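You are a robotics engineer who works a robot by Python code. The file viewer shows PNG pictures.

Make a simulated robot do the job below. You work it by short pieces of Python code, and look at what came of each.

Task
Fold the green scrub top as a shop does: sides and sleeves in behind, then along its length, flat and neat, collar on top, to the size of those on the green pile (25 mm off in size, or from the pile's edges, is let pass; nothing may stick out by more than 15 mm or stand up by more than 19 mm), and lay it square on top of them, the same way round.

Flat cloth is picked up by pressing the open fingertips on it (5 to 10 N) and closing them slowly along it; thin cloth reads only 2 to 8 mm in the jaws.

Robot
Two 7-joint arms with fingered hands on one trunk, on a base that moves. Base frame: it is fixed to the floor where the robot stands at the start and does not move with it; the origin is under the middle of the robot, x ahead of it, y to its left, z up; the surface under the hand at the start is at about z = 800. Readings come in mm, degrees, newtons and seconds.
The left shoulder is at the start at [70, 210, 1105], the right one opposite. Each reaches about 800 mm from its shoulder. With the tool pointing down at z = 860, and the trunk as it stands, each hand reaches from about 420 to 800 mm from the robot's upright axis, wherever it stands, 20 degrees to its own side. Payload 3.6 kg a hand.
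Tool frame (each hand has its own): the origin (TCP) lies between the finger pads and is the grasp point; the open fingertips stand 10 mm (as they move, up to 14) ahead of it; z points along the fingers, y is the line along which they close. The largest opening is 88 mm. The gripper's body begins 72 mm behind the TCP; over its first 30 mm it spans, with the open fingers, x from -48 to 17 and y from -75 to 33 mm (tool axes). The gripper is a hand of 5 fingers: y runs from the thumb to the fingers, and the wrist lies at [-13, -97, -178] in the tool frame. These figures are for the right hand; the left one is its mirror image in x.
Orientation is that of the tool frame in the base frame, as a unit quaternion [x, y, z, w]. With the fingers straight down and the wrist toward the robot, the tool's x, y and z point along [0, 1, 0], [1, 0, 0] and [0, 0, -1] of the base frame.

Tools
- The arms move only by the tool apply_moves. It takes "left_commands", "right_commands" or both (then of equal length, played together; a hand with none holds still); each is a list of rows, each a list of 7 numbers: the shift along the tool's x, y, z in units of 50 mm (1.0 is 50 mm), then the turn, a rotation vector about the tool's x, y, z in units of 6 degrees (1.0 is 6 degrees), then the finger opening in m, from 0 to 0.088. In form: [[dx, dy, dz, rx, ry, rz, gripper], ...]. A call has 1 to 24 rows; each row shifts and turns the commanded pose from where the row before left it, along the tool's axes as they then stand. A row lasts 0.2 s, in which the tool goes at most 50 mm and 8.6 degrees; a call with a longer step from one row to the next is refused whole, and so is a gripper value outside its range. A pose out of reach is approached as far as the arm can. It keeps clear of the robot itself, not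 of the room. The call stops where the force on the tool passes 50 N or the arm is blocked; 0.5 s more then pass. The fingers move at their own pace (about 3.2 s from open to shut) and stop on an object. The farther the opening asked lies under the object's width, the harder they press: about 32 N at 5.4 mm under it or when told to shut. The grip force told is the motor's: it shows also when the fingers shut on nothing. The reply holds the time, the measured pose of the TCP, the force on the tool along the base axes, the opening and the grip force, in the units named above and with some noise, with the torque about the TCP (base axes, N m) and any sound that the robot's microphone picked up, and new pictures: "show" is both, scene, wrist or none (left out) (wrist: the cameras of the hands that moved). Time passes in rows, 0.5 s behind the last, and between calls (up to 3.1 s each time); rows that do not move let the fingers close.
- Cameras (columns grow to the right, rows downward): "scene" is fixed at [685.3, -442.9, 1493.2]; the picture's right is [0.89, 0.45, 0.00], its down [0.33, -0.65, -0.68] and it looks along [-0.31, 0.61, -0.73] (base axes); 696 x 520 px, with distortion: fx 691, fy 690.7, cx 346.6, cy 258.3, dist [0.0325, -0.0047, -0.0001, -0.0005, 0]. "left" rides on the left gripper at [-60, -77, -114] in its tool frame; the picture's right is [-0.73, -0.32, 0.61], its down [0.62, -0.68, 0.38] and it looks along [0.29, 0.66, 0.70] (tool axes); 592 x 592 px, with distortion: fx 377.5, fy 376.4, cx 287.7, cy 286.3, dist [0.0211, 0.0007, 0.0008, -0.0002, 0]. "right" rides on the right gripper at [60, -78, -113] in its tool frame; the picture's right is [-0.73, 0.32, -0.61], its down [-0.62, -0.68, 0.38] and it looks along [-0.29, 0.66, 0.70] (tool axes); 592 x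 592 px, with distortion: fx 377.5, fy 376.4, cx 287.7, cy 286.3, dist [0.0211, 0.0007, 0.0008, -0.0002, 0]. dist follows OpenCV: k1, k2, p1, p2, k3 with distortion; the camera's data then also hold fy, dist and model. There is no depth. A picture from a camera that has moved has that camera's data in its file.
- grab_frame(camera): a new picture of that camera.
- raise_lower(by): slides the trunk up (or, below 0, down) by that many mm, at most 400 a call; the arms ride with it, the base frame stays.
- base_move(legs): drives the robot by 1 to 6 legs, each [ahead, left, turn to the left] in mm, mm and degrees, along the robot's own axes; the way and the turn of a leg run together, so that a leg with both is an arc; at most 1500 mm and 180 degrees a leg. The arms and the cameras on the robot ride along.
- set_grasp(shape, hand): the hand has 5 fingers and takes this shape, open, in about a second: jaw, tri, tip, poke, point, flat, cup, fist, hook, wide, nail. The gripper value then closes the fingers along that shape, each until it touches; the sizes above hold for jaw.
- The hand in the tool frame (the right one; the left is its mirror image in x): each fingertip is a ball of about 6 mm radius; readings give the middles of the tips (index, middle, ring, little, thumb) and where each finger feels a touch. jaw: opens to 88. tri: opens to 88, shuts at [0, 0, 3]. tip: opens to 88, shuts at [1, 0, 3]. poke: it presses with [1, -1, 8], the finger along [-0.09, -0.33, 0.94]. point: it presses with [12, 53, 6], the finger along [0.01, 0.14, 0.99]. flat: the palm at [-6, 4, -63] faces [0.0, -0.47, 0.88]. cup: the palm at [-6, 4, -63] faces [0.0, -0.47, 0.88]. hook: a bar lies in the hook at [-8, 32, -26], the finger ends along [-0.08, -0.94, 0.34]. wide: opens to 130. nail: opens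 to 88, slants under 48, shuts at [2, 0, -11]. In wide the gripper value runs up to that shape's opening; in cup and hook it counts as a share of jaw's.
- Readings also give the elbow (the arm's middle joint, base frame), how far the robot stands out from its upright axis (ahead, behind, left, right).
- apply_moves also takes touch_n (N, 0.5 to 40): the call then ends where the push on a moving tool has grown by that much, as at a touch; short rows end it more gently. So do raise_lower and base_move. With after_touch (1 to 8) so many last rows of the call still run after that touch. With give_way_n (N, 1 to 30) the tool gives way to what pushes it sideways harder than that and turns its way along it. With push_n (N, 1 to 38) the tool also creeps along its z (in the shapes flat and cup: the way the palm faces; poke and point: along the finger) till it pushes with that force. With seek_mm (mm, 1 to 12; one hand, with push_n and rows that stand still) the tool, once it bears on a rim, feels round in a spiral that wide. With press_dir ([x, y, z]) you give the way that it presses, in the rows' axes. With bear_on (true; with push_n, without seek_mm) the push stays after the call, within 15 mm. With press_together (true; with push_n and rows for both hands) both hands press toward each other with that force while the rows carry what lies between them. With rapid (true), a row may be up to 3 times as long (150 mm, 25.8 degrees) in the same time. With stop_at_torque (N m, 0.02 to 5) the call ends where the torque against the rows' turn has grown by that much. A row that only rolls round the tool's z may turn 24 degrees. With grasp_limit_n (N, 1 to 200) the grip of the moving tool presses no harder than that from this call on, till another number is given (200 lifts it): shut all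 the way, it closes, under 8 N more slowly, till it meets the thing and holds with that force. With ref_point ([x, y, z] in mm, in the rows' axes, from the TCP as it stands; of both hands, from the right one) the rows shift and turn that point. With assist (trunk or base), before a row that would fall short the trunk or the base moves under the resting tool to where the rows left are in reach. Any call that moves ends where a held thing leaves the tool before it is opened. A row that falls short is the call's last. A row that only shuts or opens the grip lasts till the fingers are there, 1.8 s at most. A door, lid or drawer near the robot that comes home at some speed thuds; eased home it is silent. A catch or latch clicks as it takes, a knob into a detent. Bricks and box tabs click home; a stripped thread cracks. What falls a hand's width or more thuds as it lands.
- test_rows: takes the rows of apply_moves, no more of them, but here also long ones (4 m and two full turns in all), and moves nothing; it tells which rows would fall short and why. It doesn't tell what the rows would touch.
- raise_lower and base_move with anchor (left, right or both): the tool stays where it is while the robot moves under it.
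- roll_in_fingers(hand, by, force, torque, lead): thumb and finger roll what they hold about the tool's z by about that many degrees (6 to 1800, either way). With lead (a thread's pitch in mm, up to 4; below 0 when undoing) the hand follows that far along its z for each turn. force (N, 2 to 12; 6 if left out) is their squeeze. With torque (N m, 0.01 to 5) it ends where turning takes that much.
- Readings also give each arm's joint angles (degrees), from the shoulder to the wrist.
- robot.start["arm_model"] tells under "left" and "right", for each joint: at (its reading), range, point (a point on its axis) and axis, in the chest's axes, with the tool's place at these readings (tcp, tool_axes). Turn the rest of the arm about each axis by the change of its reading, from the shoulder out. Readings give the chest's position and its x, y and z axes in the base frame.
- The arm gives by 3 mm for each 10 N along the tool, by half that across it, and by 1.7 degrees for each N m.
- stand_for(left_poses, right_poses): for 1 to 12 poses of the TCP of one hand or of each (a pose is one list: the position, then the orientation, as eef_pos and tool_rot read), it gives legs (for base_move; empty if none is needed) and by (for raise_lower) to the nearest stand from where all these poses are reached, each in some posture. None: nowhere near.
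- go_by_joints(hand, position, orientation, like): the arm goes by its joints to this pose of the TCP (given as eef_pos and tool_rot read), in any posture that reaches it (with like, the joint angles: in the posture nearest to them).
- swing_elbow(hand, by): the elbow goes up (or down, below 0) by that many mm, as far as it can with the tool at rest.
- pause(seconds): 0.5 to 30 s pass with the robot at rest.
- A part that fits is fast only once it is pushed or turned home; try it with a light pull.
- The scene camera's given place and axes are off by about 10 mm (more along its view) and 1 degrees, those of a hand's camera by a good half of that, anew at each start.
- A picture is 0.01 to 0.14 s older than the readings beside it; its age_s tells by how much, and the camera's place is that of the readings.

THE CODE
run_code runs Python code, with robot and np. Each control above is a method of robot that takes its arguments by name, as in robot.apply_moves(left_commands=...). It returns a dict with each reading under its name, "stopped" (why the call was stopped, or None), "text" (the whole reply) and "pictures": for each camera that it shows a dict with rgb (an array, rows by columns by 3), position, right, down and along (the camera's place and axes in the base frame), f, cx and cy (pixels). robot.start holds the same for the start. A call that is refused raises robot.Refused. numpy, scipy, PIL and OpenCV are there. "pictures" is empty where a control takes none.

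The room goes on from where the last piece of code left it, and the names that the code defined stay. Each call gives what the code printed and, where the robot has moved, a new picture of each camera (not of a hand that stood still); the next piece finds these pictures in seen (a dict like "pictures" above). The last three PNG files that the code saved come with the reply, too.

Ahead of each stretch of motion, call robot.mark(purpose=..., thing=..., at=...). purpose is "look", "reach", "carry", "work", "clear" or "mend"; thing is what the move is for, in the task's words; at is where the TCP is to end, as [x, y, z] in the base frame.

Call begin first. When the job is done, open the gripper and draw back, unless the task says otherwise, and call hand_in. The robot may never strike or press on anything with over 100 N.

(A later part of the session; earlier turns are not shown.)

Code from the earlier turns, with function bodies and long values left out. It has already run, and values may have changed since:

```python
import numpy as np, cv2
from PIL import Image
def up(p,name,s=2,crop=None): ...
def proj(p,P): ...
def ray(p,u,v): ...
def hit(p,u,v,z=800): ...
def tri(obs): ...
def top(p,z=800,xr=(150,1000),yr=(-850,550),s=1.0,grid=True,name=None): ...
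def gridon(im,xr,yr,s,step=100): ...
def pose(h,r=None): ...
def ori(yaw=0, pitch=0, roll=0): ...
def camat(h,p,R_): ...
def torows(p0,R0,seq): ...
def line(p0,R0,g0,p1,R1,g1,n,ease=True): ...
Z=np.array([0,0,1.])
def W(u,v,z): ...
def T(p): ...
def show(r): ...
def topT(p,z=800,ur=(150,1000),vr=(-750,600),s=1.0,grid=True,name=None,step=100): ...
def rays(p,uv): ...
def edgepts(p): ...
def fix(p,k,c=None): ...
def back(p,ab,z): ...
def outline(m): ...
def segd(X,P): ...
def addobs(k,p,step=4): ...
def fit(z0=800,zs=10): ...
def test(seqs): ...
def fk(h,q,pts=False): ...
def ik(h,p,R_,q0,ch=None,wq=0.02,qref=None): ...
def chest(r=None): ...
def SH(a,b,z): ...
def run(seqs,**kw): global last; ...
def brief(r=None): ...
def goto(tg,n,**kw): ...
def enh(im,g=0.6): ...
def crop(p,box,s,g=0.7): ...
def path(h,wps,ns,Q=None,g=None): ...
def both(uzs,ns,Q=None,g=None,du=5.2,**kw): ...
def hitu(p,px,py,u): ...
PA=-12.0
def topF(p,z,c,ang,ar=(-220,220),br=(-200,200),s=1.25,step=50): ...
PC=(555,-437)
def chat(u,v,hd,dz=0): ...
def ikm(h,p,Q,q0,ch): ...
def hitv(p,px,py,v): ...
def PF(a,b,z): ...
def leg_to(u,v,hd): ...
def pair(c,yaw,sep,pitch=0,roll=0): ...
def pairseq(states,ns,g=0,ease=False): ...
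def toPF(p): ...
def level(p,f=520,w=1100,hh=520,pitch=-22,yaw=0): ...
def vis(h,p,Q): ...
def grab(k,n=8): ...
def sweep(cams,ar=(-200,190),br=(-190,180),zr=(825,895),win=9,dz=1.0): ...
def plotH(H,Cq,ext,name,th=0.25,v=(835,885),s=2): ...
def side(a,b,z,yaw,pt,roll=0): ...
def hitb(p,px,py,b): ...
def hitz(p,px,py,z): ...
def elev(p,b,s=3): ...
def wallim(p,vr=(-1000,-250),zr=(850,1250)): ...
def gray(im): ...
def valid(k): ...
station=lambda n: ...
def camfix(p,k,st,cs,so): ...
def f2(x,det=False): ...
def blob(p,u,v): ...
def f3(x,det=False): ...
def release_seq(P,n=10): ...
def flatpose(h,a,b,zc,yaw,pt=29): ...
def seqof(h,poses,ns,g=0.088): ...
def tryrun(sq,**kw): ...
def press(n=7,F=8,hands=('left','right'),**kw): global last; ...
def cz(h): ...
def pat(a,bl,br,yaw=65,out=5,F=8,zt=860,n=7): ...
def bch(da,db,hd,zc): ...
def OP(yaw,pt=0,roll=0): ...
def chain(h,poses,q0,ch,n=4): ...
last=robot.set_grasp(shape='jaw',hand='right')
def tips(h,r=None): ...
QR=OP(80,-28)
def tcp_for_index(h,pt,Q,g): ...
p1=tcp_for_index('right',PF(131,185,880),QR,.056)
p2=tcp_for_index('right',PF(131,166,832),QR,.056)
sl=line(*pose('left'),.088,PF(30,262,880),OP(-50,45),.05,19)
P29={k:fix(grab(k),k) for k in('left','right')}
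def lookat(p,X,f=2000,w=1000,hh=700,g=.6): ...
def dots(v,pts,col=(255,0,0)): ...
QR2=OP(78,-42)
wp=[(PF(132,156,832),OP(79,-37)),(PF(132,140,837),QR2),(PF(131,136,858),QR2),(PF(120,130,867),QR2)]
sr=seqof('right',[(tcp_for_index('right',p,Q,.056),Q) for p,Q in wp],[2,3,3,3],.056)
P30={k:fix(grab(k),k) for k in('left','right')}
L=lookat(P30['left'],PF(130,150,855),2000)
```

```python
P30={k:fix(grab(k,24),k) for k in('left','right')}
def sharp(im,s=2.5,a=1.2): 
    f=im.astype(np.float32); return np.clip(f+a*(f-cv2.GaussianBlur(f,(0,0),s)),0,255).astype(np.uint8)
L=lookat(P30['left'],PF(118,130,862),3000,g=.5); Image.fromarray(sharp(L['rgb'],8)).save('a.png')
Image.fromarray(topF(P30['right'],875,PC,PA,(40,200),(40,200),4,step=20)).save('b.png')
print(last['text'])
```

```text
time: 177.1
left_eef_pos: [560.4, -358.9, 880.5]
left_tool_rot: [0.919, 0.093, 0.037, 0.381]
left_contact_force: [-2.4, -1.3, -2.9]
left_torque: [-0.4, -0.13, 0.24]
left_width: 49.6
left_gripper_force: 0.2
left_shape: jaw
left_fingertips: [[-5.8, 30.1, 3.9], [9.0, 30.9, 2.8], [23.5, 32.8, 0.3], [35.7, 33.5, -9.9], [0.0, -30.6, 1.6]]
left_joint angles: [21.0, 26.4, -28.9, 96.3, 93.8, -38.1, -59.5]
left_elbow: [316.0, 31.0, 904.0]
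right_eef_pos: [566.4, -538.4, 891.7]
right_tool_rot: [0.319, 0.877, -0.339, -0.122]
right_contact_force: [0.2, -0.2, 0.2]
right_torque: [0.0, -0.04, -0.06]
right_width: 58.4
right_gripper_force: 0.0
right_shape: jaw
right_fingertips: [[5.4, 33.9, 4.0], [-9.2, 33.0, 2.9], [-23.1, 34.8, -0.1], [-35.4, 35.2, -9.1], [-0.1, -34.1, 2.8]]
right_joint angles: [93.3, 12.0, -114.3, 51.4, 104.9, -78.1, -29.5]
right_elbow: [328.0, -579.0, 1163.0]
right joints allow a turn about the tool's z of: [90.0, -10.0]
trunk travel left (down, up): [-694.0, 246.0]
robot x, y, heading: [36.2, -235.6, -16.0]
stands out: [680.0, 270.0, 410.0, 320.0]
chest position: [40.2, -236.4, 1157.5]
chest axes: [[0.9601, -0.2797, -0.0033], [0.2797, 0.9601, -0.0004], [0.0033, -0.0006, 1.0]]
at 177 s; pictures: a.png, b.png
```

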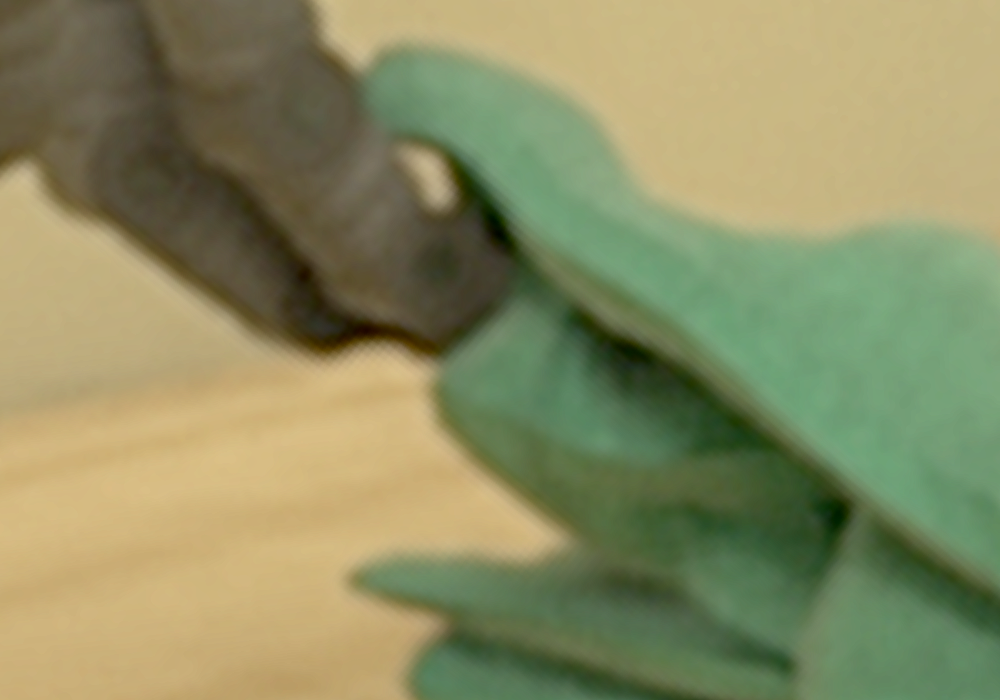

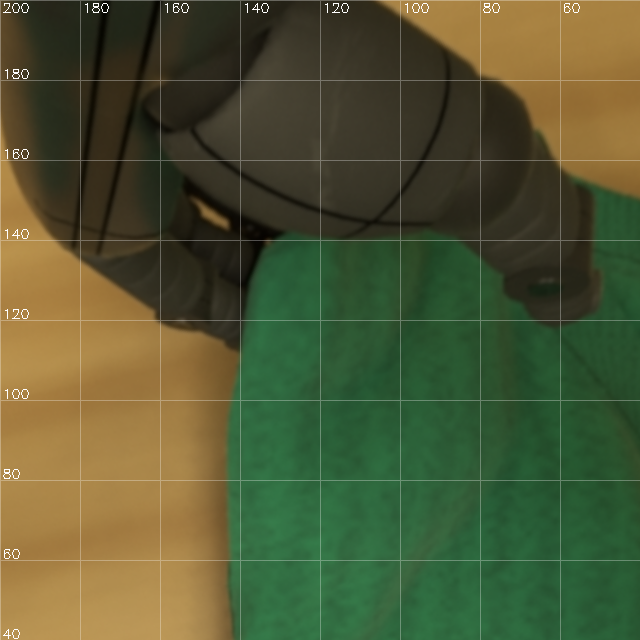

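```python
gs=np.linspace(.056,0,12)[1:]
sr=[]
for i,g in enumerate(gs):
    t=min(1,(i+1)/5); sr.append((tcp_for_index('right',PF(120+3*t,130-2*t,867+7*t),QR2,g),QR2,float(g)))
sr+=[sr[-1]]*2
pe=sr[-1][0]; sr+=line(pe,QR2,0,PF(*(toPF(pe)+[-3,-15,35])),OP(78,-30),0,5)
tryrun({'right':sr},grasp_limit_n=16); brief(); print(np.round([toPF(t) for t in tips('right')]))
P31={k:fix(grab(k),k) for k in('left','right')}
L=lookat(P31['left'],PF(115,125,875),1600,g=.5); Image.fromarray(sharp(L['rgb'],4)).save('a.png')
```

```text
left [ 638.5 -187.5  880.6] F [-2.3, -0.9, -2.8] w 49.6 gf 0.0 q [21.0, 26.4, -29.0, 96.3, 93.7, -38.1, -59.4]
right [ 699.2 -355.5  916.4] F [-0.9, -0.2, 0.1] w 0.0 gf 16.2 q [96.2, 20.9, -110.3, 61.4, 107.6, -70.8, -28.8]
t 181.1 chest [40.0, -236.7, 1156.9] stopped None
   left_fingertips: [[-5.8, 30.1, 3.9], [9.0, 30.9, 2.8], [23.5, 32.8, 0.3], [35.7, 33.5, -9.9], [0.0, -30.6, 1.6]]
   right_fingertips: [[6.8, 5.5, 4.5], [-10.3, 1.1, 2.9], [-23.8, -1.8, 1.1], [-37.1, -0.3, -10.6], [1.2, -6.3, 3.4]]
   right joints allow a turn about the tool's z of: [100.0, -20.0]
[[118. 114. 910.]
 [134. 107. 913.]
 [147. 103. 916.]
 [161. 107. 926.]
 [121. 103. 917.]]
at 181 s; pictures: scene, right, a.png
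```

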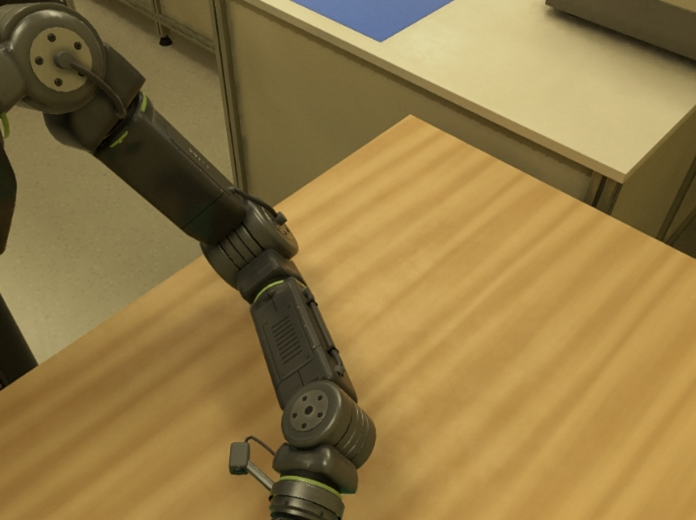

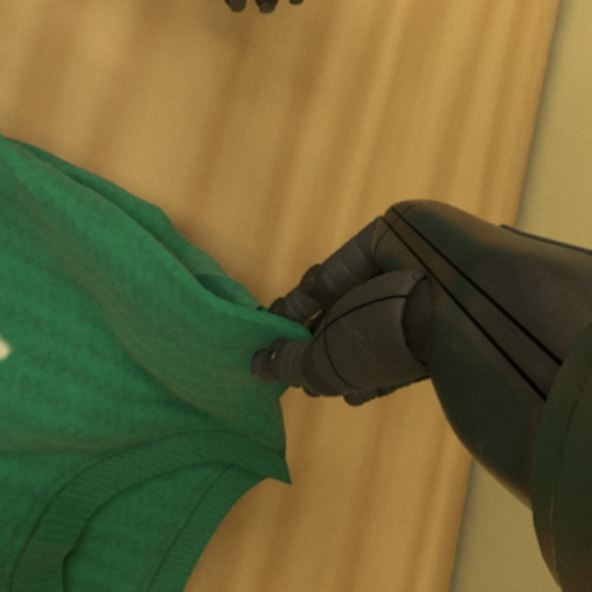

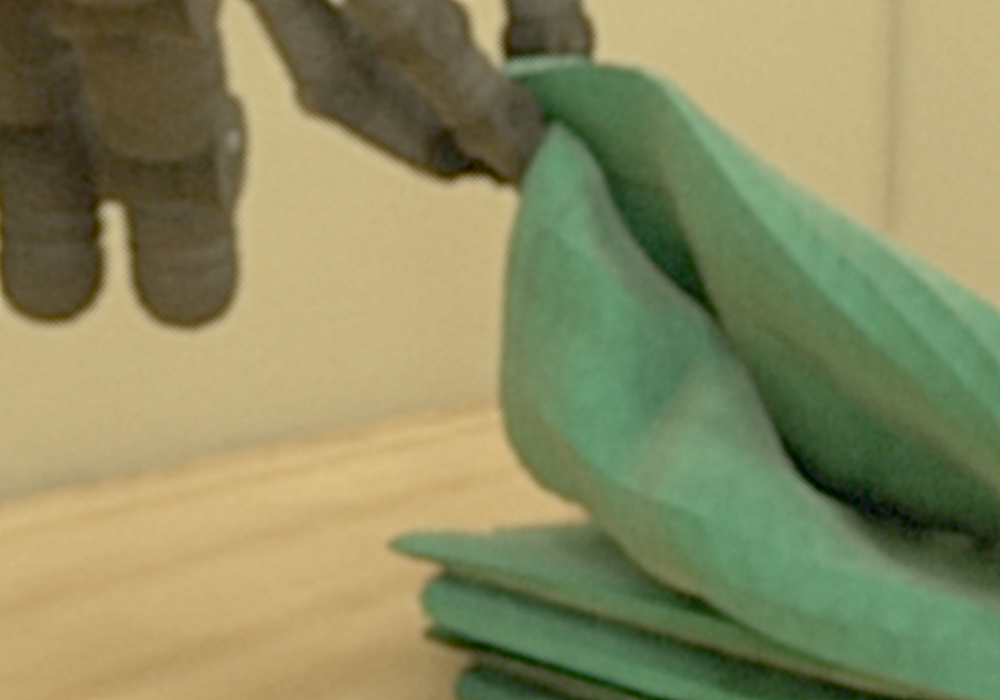

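```python
L=lookat(P31['left'],PF(60,140,862),1100,w=1200,g=.5)
dots(L,[PF(a,b,z) for a in(0,40,80,120) for b,z in((150,842),)],(255,0,0)); dots(L,[PF(a,131,830) for a in(0,40,80,120)],(0,0,255))
Image.fromarray(sharp(L['rgb'],3)).save('a.png')
Image.fromarray(np.hstack([topF(P31['right'],z,PC,PA,(-40,160),(40,200),3.5,step=20) for z in(845,880)])).save('b.png')
print(toPF(P31['right']['position']),toPF(P31['left']['position']))
```

```text
[  63.1  106.2 1059.7] [-98.  328.  907.7]
at 181 s; pictures: a.png, b.png
```

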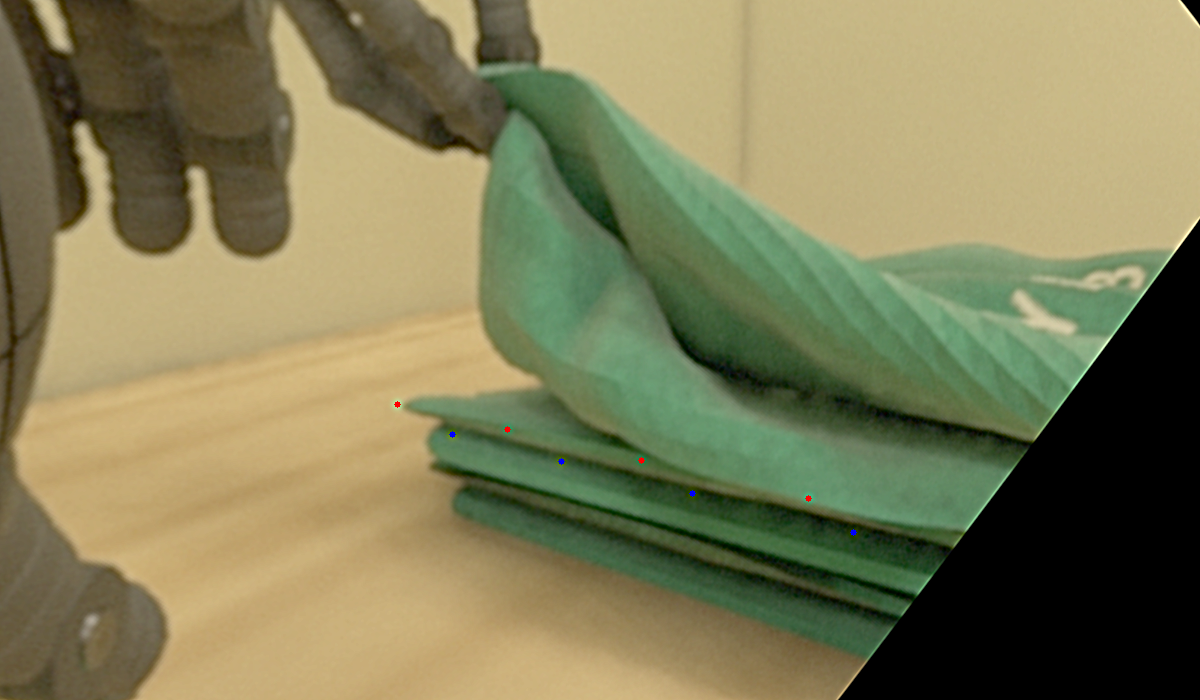

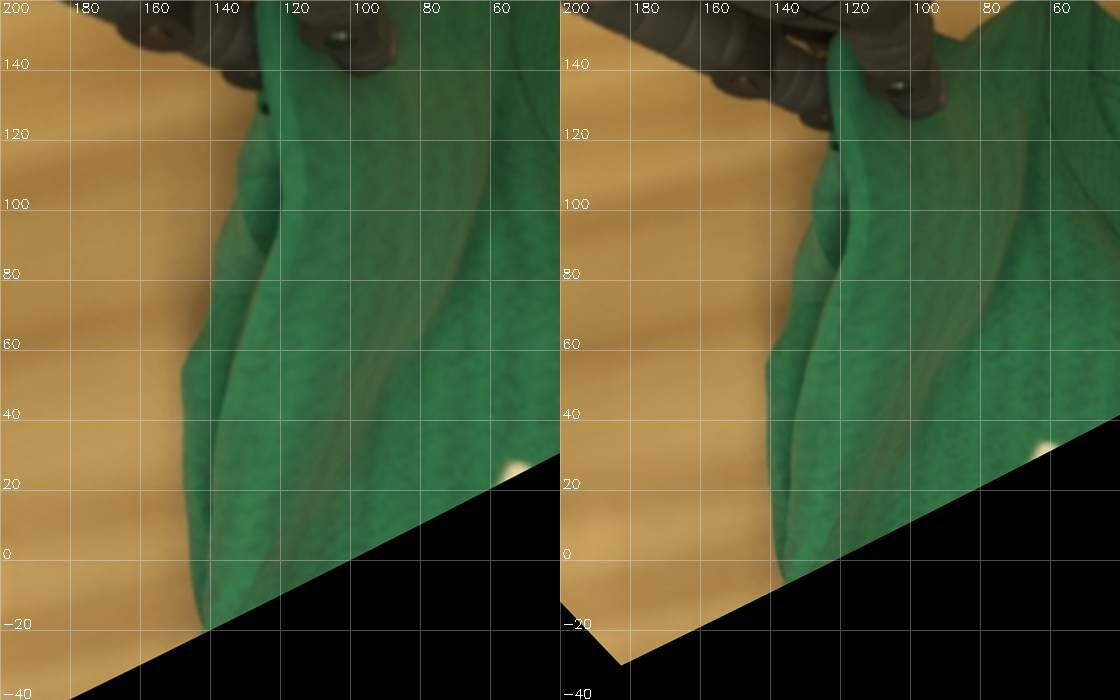

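```python
def tcp_for_thumb(pt,Q,g): return pt-Q.apply([0,-(g*500+6),2.5])
QL=OP(-52,50)
sl=seqof('left',[(tcp_for_thumb(PF(36,185,830),QL,.03),QL)],[5],.03)
sl=[(p,Q,float(g)) for (p,Q,_),g in zip(sl,np.linspace(.05,.03,6)[1:])]
sl+=line(sl[-1][0],QL,.03,tcp_for_thumb(PF(47,140,831),QL,.028),QL,.028,4)
robot.mark(purpose='mend',thing='hem corner of the green scrub top',at=sl[-1][0].tolist())
tryrun({'left':sl}); brief(); print(np.round([toPF(t) for t in tips('left')]))
```

```text
left [ 635.4 -320.   847.7] F [-2.8, 0.0, -3.4] w 28.4 gf 0.0 q [23.7, 9.9, -39.0, 82.8, 95.1, -28.5, -72.7]
right [ 699.1 -355.8  916.1] F [-0.8, 0.0, 0.1] w 0.0 gf 15.8 q [96.1, 20.9, -110.3, 61.3, 107.6, -70.8, -28.9]
t 183.4 chest [40.0, -237.0, 1157.7] stopped None
   left_fingertips: [[-4.5, 20.5, 3.0], [8.3, 19.7, 3.3], [22.9, 20.3, 0.6], [36.3, 22.1, -10.8], [-0.4, -20.9, 2.0]]
   left_touch: [-, -, -, -, [-2.9, -18.0, 6.4]]
   right_fingertips: [[6.8, 5.5, 4.5], [-10.3, 1.1, 2.9], [-23.8, -1.8, 1.1], [-37.1, -0.3, -10.6], [1.2, -6.3, 3.4]]
   left joints allow a turn about the tool's z of: [300.0, -10.0]
[[ 60. 116. 861.]
 [ 70. 124. 861.]
 [ 81. 135. 863.]
 [ 86. 149. 872.]
 [ 47. 140. 830.]]
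at 183 s; pictures: scene, left
```

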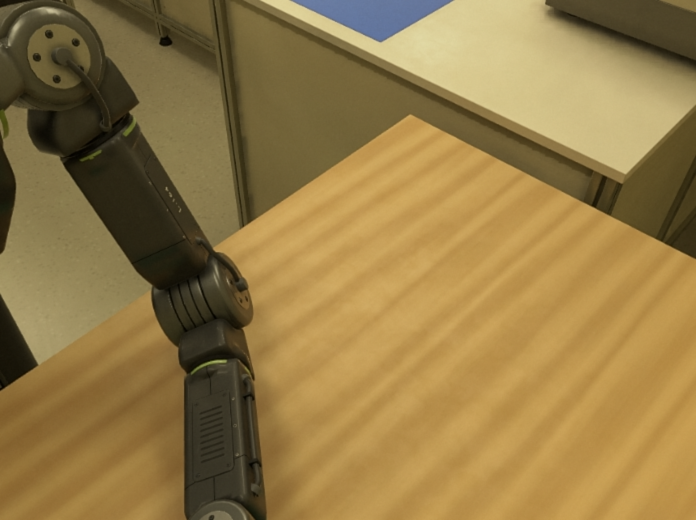

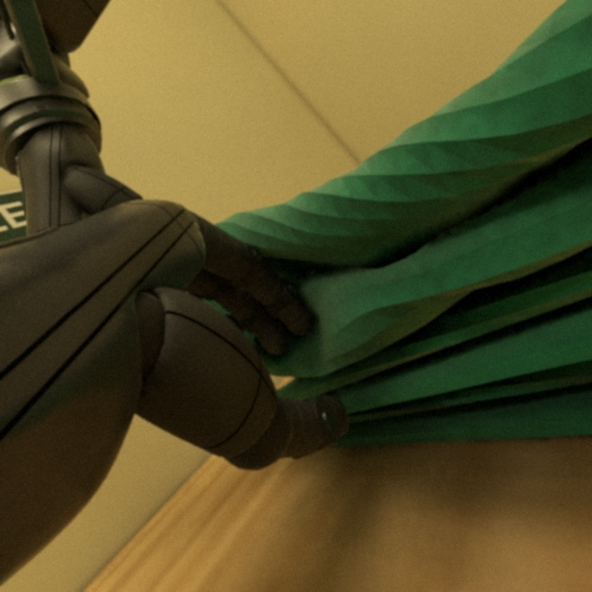

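```python
P32={k:fix(grab(k,12),k) for k in('left','right')}
L=lookat(P32['left'],PF(60,135,855),1100,g=.45); dots(L,tips('left')); Image.fromarray(sharp(L['rgb'],3)).save('a.png')
Image.fromarray(topF(P32['right'],850,PC,PA,(-20,160),(40,200),4,step=20)).save('b.png'); print(last['left_elbow'])
```

```text
[310.0, -60.0, 887.0]
at 183 s; pictures: a.png, b.png
```

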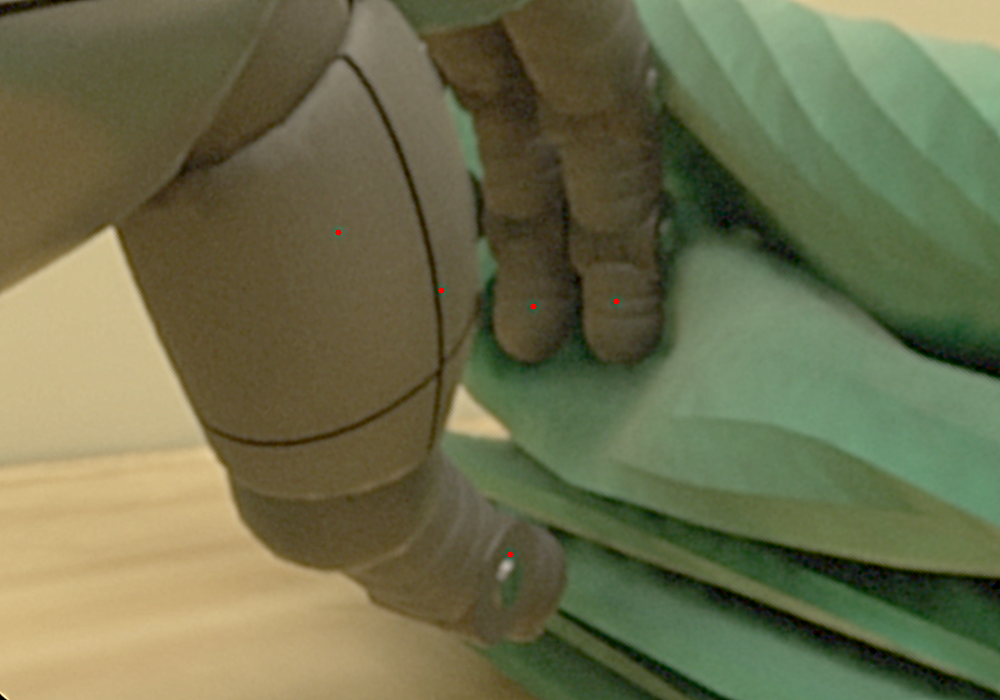

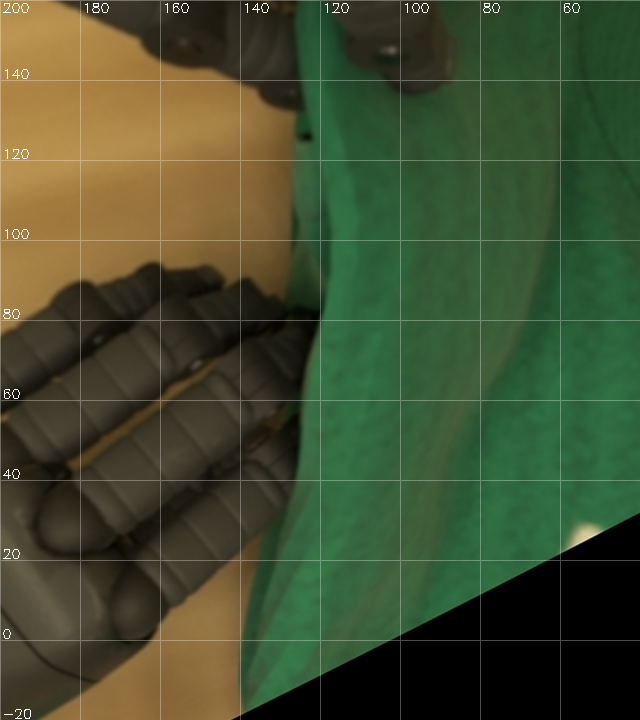

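```python
p,Q=pose('left')
run({'left':line(p,Q,.028,PF(*(toPF(p)+[0,4,-6])),Q,.028,2)})
d=pose('left')[1].inv().apply([0,0,-1.])
last=robot.apply_moves(left_commands=[[0,0,0,0,0,0,.028]]*7,push_n=4,press_dir=d.tolist(),bear_on=True)
brief(); print(np.round([toPF(t) for t in tips('left')]),last['left_elbow'])
```

```text
left [ 635.3 -315.1  834.5] F [-2.4, 0.8, 4.6] w 28.0 gf 0.0 q [22.2, 8.6, -36.7, 80.3, 98.6, -30.5, -78.9]
right [ 698.5 -355.6  916.4] F [-0.7, -0.2, -0.4] w 0.0 gf 16.0 q [96.0, 20.8, -110.3, 61.1, 107.6, -70.8, -29.0]
t 187.0 chest [39.0, -236.2, 1157.7] stopped None
   left_mean force: [-2.9, -0.32, 1.07]
   left_still pressing with: 4
   left_fingertips: [[-4.7, 20.6, 3.6], [8.8, 20.1, 3.8], [22.9, 20.3, 0.6], [36.3, 22.1, -10.8], [-0.4, -20.9, 2.0]]
   right_mean force: [-0.7, -0.02, -0.2]
   right_fingertips: [[6.8, 5.5, 4.5], [-10.3, 1.1, 2.9], [-23.8, -1.8, 1.1], [-37.1, -0.3, -10.6], [1.2, -6.3, 3.4]]
   left joints allow a turn about the tool's z of: [300.0, -10.0]
[[ 59. 121. 848.]
 [ 70. 129. 848.]
 [ 79. 140. 850.]
 [ 85. 154. 859.]
 [ 46. 145. 817.]] [302.0, -64.0, 884.0]
at 187 s; pictures: scene, left
```

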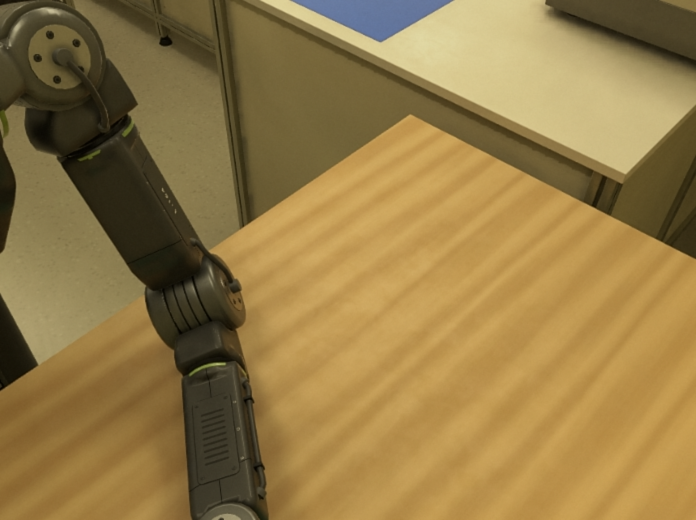

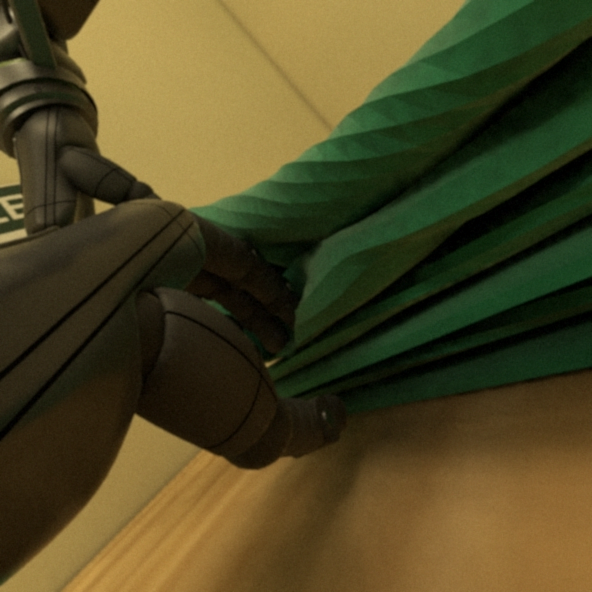

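```python
p,Q=pose('right'); print(toPF(p))
sr=[(p,Q,0)]*2+line(p,Q,0,PF(110,88,945),OP(78,-25),0,6,ease=False)
robot.mark(purpose='mend',thing='shoulder corner of the green scrub top',at=sr[-1][0].tolist())
tryrun({'right':sr},grasp_limit_n=3); brief()
P33={k:fix(grab(k),k) for k in('left','right')}
Image.fromarray(np.hstack([enh(P33[k]['rgb'],.55) for k in('left','right')])).save('a.png')
```

```text
[123.4 109.5 916.4]
left [ 635.4 -316.6  836. ] F [-2.2, -2.0, 4.1] w 28.8 gf 0.0 q [22.4, 8.7, -36.9, 80.5, 98.3, -30.4, -78.4]
right [ 681.1 -374.8  944.1] F [-0.9, 1.0, -2.9] w 0.0 gf 2.9 q [99.5, 30.3, -108.4, 73.6, 107.0, -68.6, -26.4]
t 189.0 chest [39.0, -237.1, 1157.7] stopped None
   left_still pressing with: 4
   left_fingertips: [[-5.6, 18.0, 3.3], [8.8, 20.1, 3.8], [22.9, 20.3, 0.6], [36.3, 22.1, -10.8], [-0.4, -20.9, 2.0]]
   right_fingertips: [[6.1, 6.2, 3.7], [-9.2, 2.6, 4.3], [-23.8, -1.8, 1.1], [-37.1, -0.3, -10.6], [-0.1, -7.0, 4.0]]
   right joints allow a turn about the tool's z of: [110.0, -30.0]
at 189 s; pictures: scene, right, a.png
```

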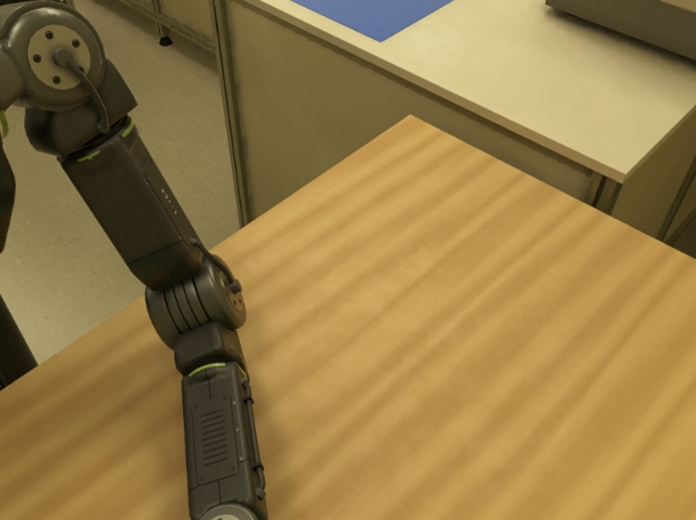

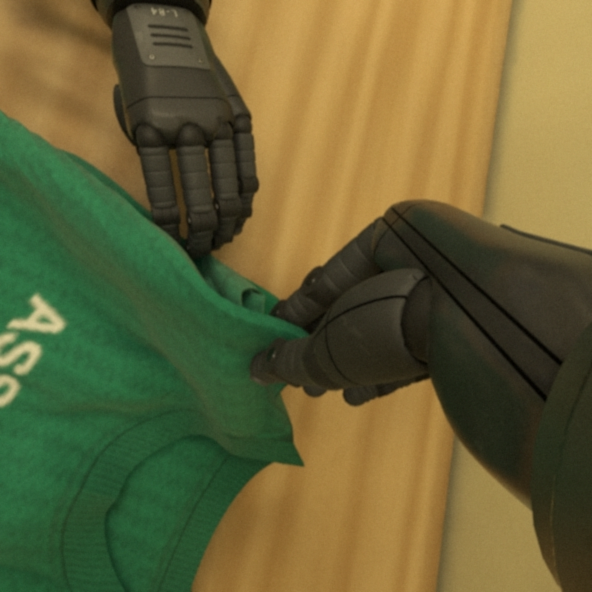

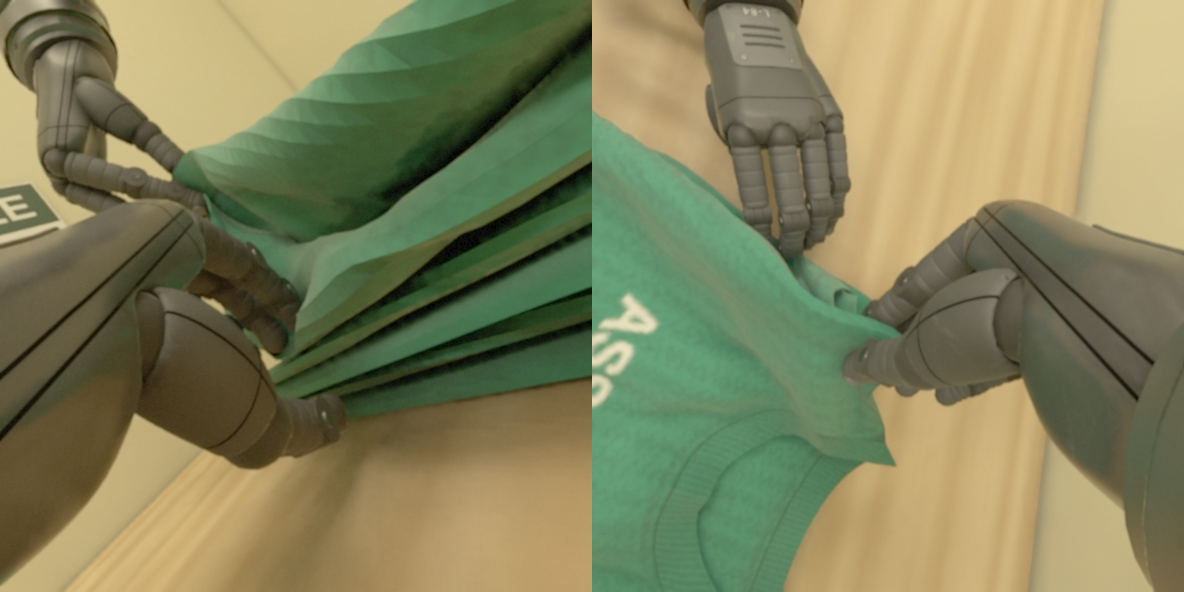

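```python
P33={k:fix(grab(k,16),k) for k in('left','right')}
L=lookat(P33['left'],PF(100,100,915),1500,g=.45); Image.fromarray(sharp(L['rgb'],4)).save('a.png')
Image.fromarray(sharp(crop(P33['right'],(170,220,350,420),5,.6),6)).save('b.png')
```

```text
at 189 s; pictures: a.png, b.png
```

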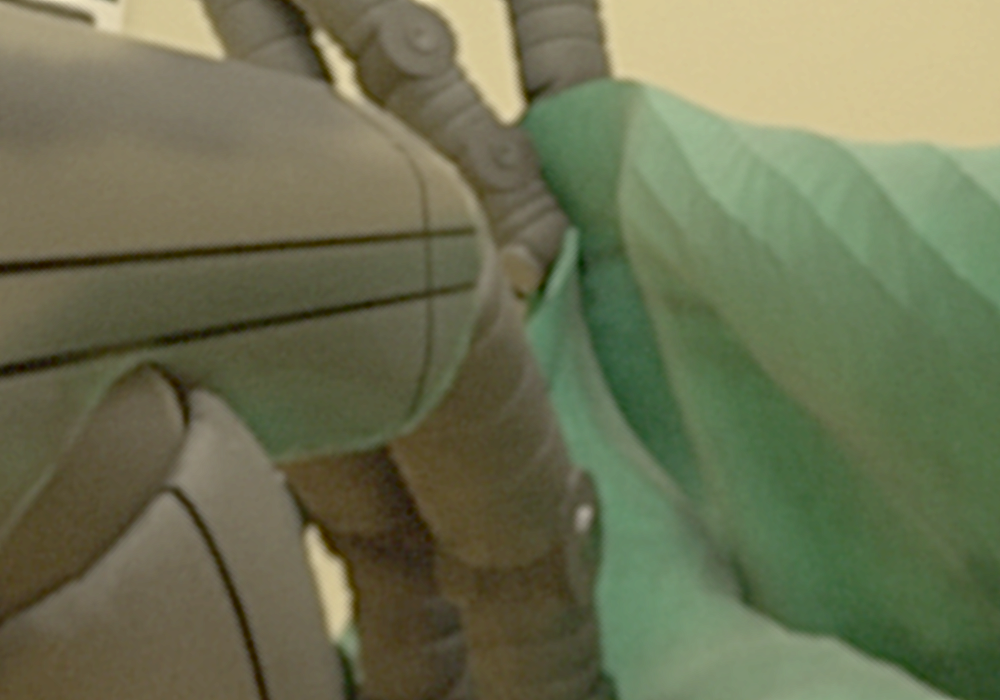

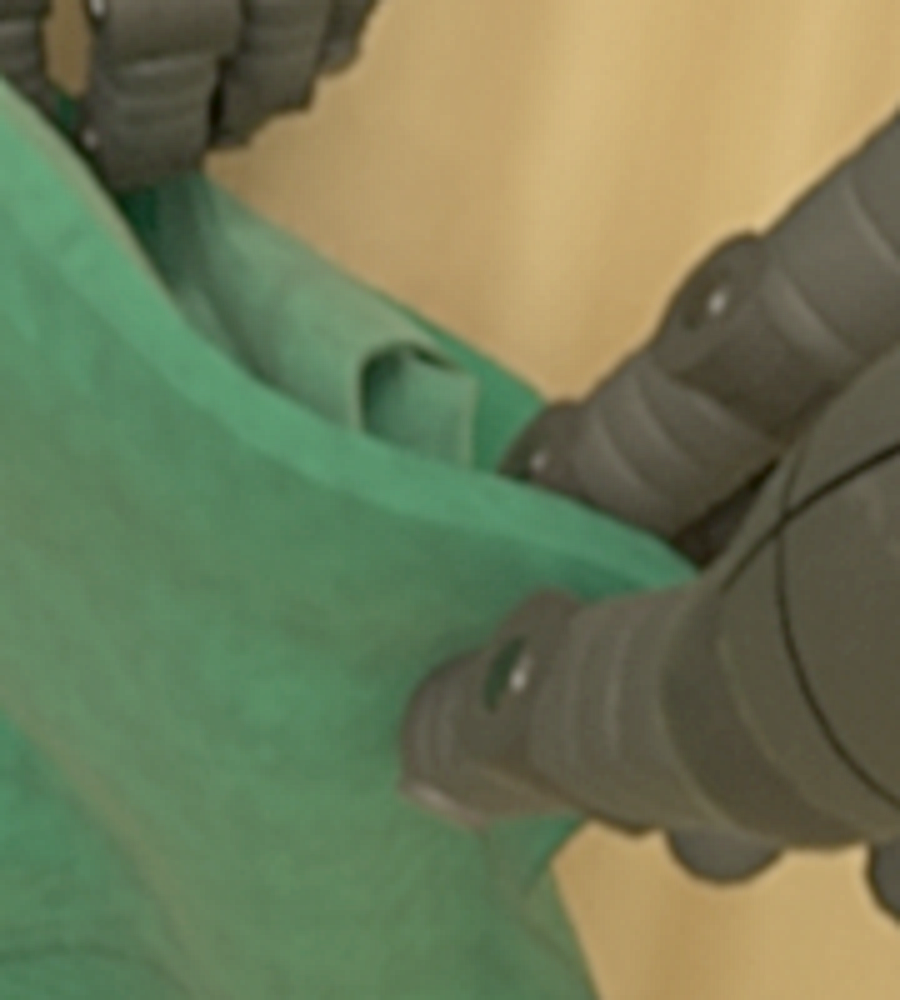

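```python
p,Q=pose('right')
sr=line(p,Q,0,PF(112,76,962),OP(78,-25),0,5,ease=False)
tryrun({'right':sr},grasp_limit_n=3); brief()
P34={k:fix(grab(k,12),k) for k in('left','right')}
L=lookat(P34['left'],PF(100,100,915),1100,g=.45); Image.fromarray(sharp(L['rgb'],4)).save('a.png')
Image.fromarray(sharp(crop(P34['right'],(170,220,350,420),4,.6),6)).save('b.png')
```

```text
left [ 635.5 -316.5  835.5] F [-2.8, -2.1, 3.4] w 28.0 gf 0.1 q [22.4, 8.7, -36.9, 80.4, 98.2, -30.4, -78.3]
right [ 680.4 -386.3  962.8] F [0.0, 0.1, -0.1] w 0.0 gf 2.4 q [101.1, 32.0, -107.4, 74.0, 107.6, -71.0, -27.4]
t 190.8 chest [39.1, -237.1, 1157.7] stopped None
   left_still pressing with: 4
   left_fingertips: [[-4.3, 20.0, 2.9], [8.8, 18.1, 2.8], [22.9, 20.3, 0.6], [36.3, 22.1, -10.8], [-0.4, -20.9, 2.0]]
   right_fingertips: [[5.6, 5.3, 4.1], [-9.2, 2.6, 4.3], [-23.8, -1.8, 1.1], [-37.1, -0.3, -10.6], [-0.2, -8.3, 4.7]]
   right joints allow a turn about the tool's z of: [110.0, -20.0]
at 191 s; pictures: scene, right, a.png, b.png
```

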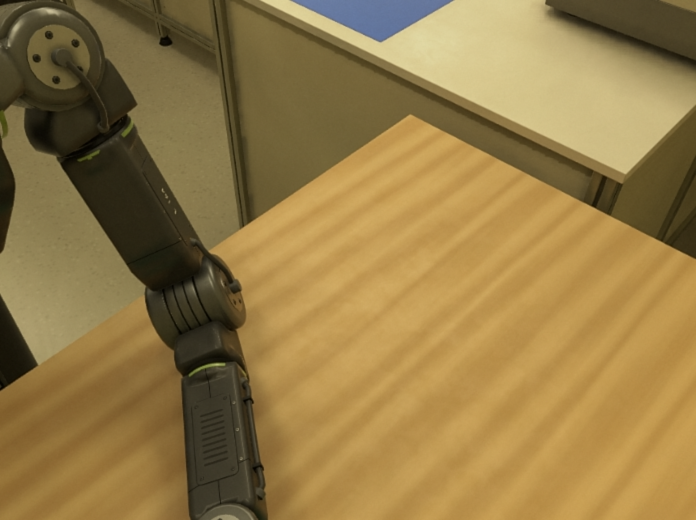

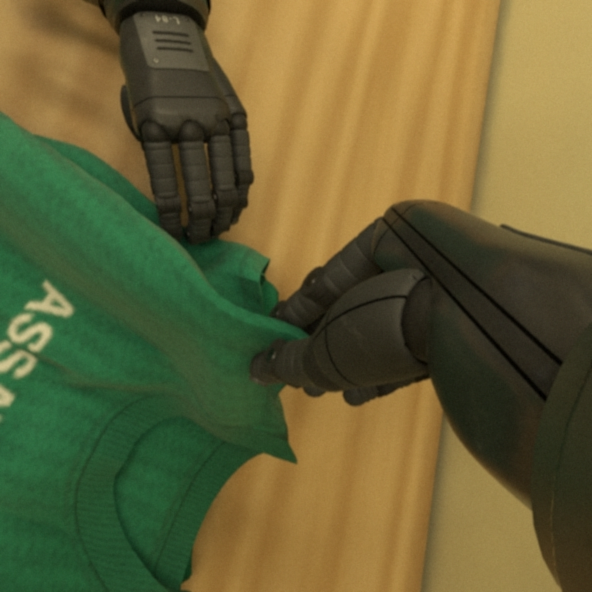

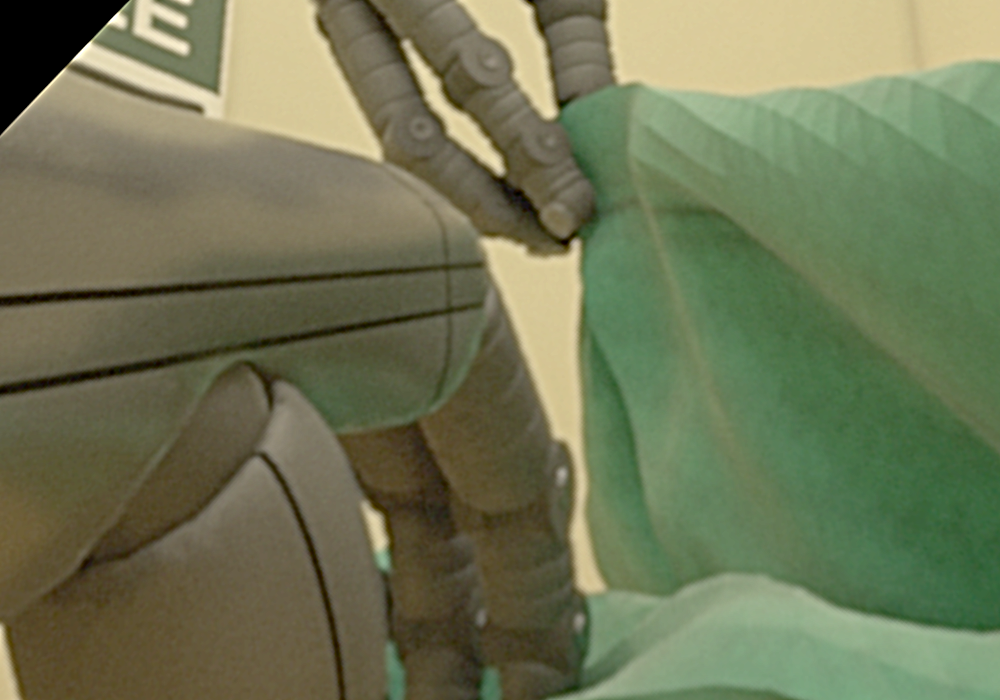

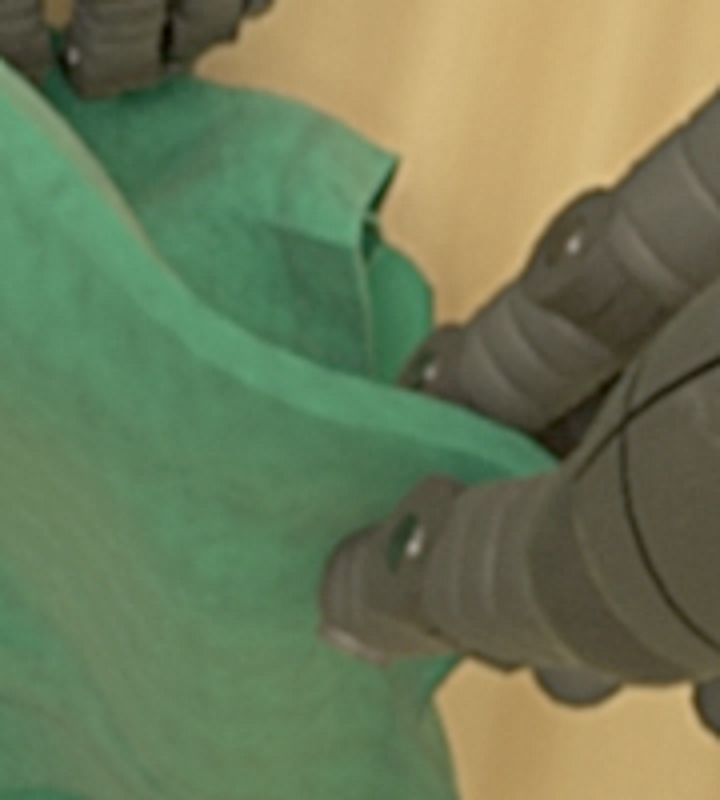

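```python
Image.fromarray(np.hstack([topF(P34['right'],z,PC,PA,(20,180),(60,200),4,step=20) for z in(838,852)])).save('b.png')
print(toPF(P34['right']['position']))
```

```text
[  47.7   60.3 1104. ]
at 191 s; pictures: b.png
```

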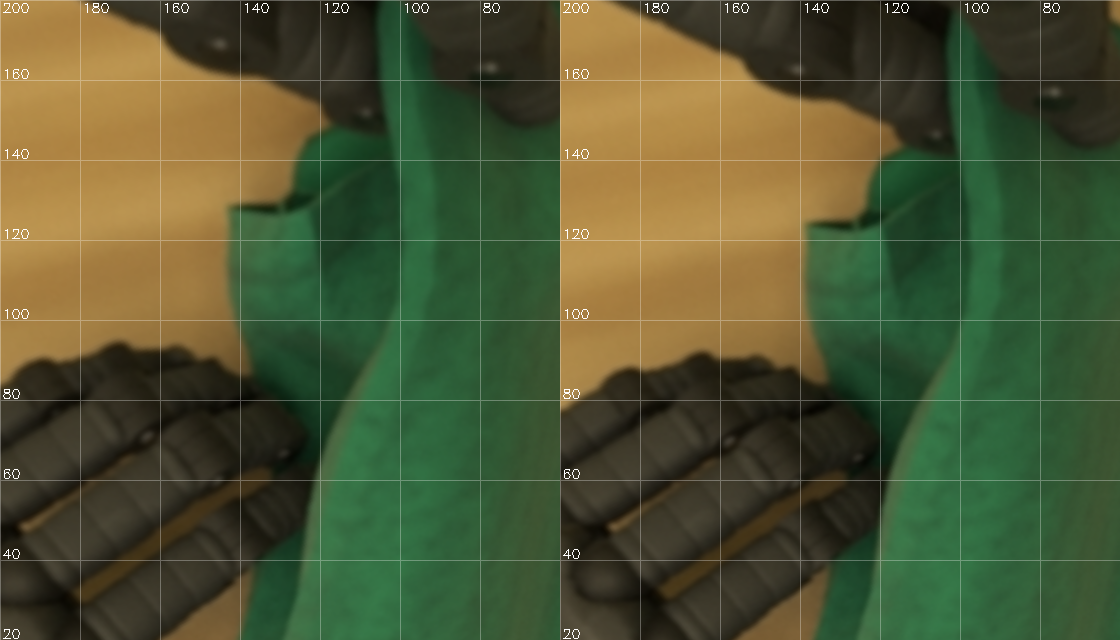

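```python
QL=OP(-72,16); gL=.042
pg=tcp_for_thumb(PF(95,143,834),QL,gL); print(toPF(pg), np.round([toPF(pg+QL.apply(t)) for t in([-5,27,3],[9,27,3],[23,27,0])]))
p,Q=pose('left')
sl=line(p,Q,.028,p+Z*22+(PF(0,12,0)-PF(0,0,0)),Q,.028,3,ease=False)
sl+=line(sl[-1][0],Q,.028,pg+Z*26,QL,gL,8)
sr=line(*pose('right'),0,PF(92,5,1000),OP(58,-8),0,8); sr+=[sr[-1]]*3
test({'left':sl,'right':sr})
```

```text
[102.8 119.  843.8] [[106.  92. 848.]
 [120.  96. 848.]
 [133. 101. 851.]]
every row is in reach
left fingertips at the last pose, as now bent (base frame): [[549.0, -537.0, 869.0], [563.0, -539.0, 869.0], [576.0, -541.0, 872.0], [589.0, -543.0, 882.0], [561.0, -499.0, 859.0]]
right fingertips at the last pose, as now bent (base frame): [[495.0, -607.0, 994.0], [500.0, -622.0, 995.0], [504.0, -635.0, 998.0], [513.0, -645.0, 1009.0], [487.0, -619.0, 996.0]]
at 191 s; pictures: scene
```

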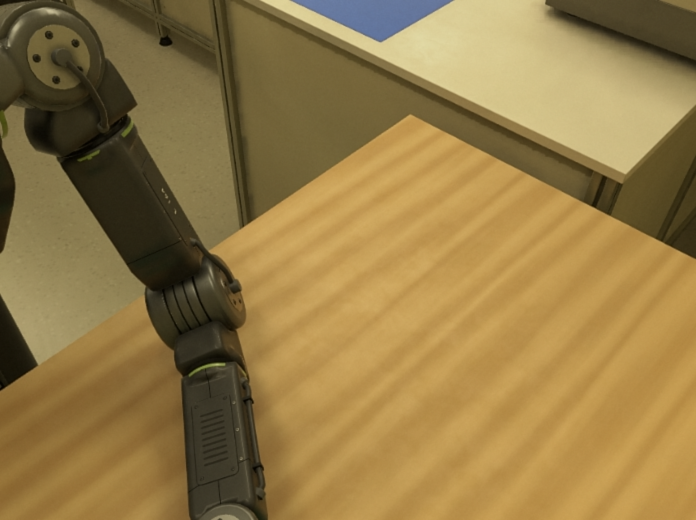

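```python
robot.mark(purpose='mend',thing='hem corner of the green scrub top',at=pg.tolist())
run({'left':sl,'right':sr},grasp_limit_n=15); brief(); print(np.round([toPF(t) for t in tips('left')]),last['left_elbow'])
P35={k:fix(grab(k),k) for k in('left','right')}
L=lookat(P35['left'],PF(100,115,850),1000,g=.5); dots(L,[PF(106,92,842),PF(95,143,834)]); Image.fromarray(sharp(L['rgb'],3)).save('a.png')
```

```text
left [ 680.6 -341.6  866.5] F [-1.0, 0.0, -1.2] w 41.2 gf 0.1 q [57.8, 0.9, -53.8, 54.2, 83.9, -58.5, -53.8]
right [ 646.6 -452.3  999.5] F [-0.4, 1.1, -0.5] w 0.0 gf 14.0 q [106.5, 57.1, -106.4, 96.8, 103.1, -57.8, -9.7]
t 194.2 chest [39.7, -238.3, 1157.8] stopped None
   left_fingertips: [[-5.3, 25.6, 3.5], [9.4, 26.4, 3.1], [23.4, 27.2, -0.2], [36.0, 28.0, -10.7], [0.1, -26.9, 1.9]]
   right_fingertips: [[7.1, 5.0, 3.9], [-9.2, 2.6, 4.3], [-23.8, -1.8, 1.1], [-37.1, -0.3, -10.6], [-0.3, -5.9, 3.3]]
   left joints allow a turn about the tool's z of: [20.0, -140.0]
   right joints allow a turn about the tool's z of: [110.0, -50.0]
[[106.  93. 870.]
 [120.  97. 871.]
 [133. 102. 874.]
 [145. 108. 884.]
 [ 95. 144. 857.]] [415.0, -147.0, 1009.0]
at 194 s; pictures: scene, right, left, a.png
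```

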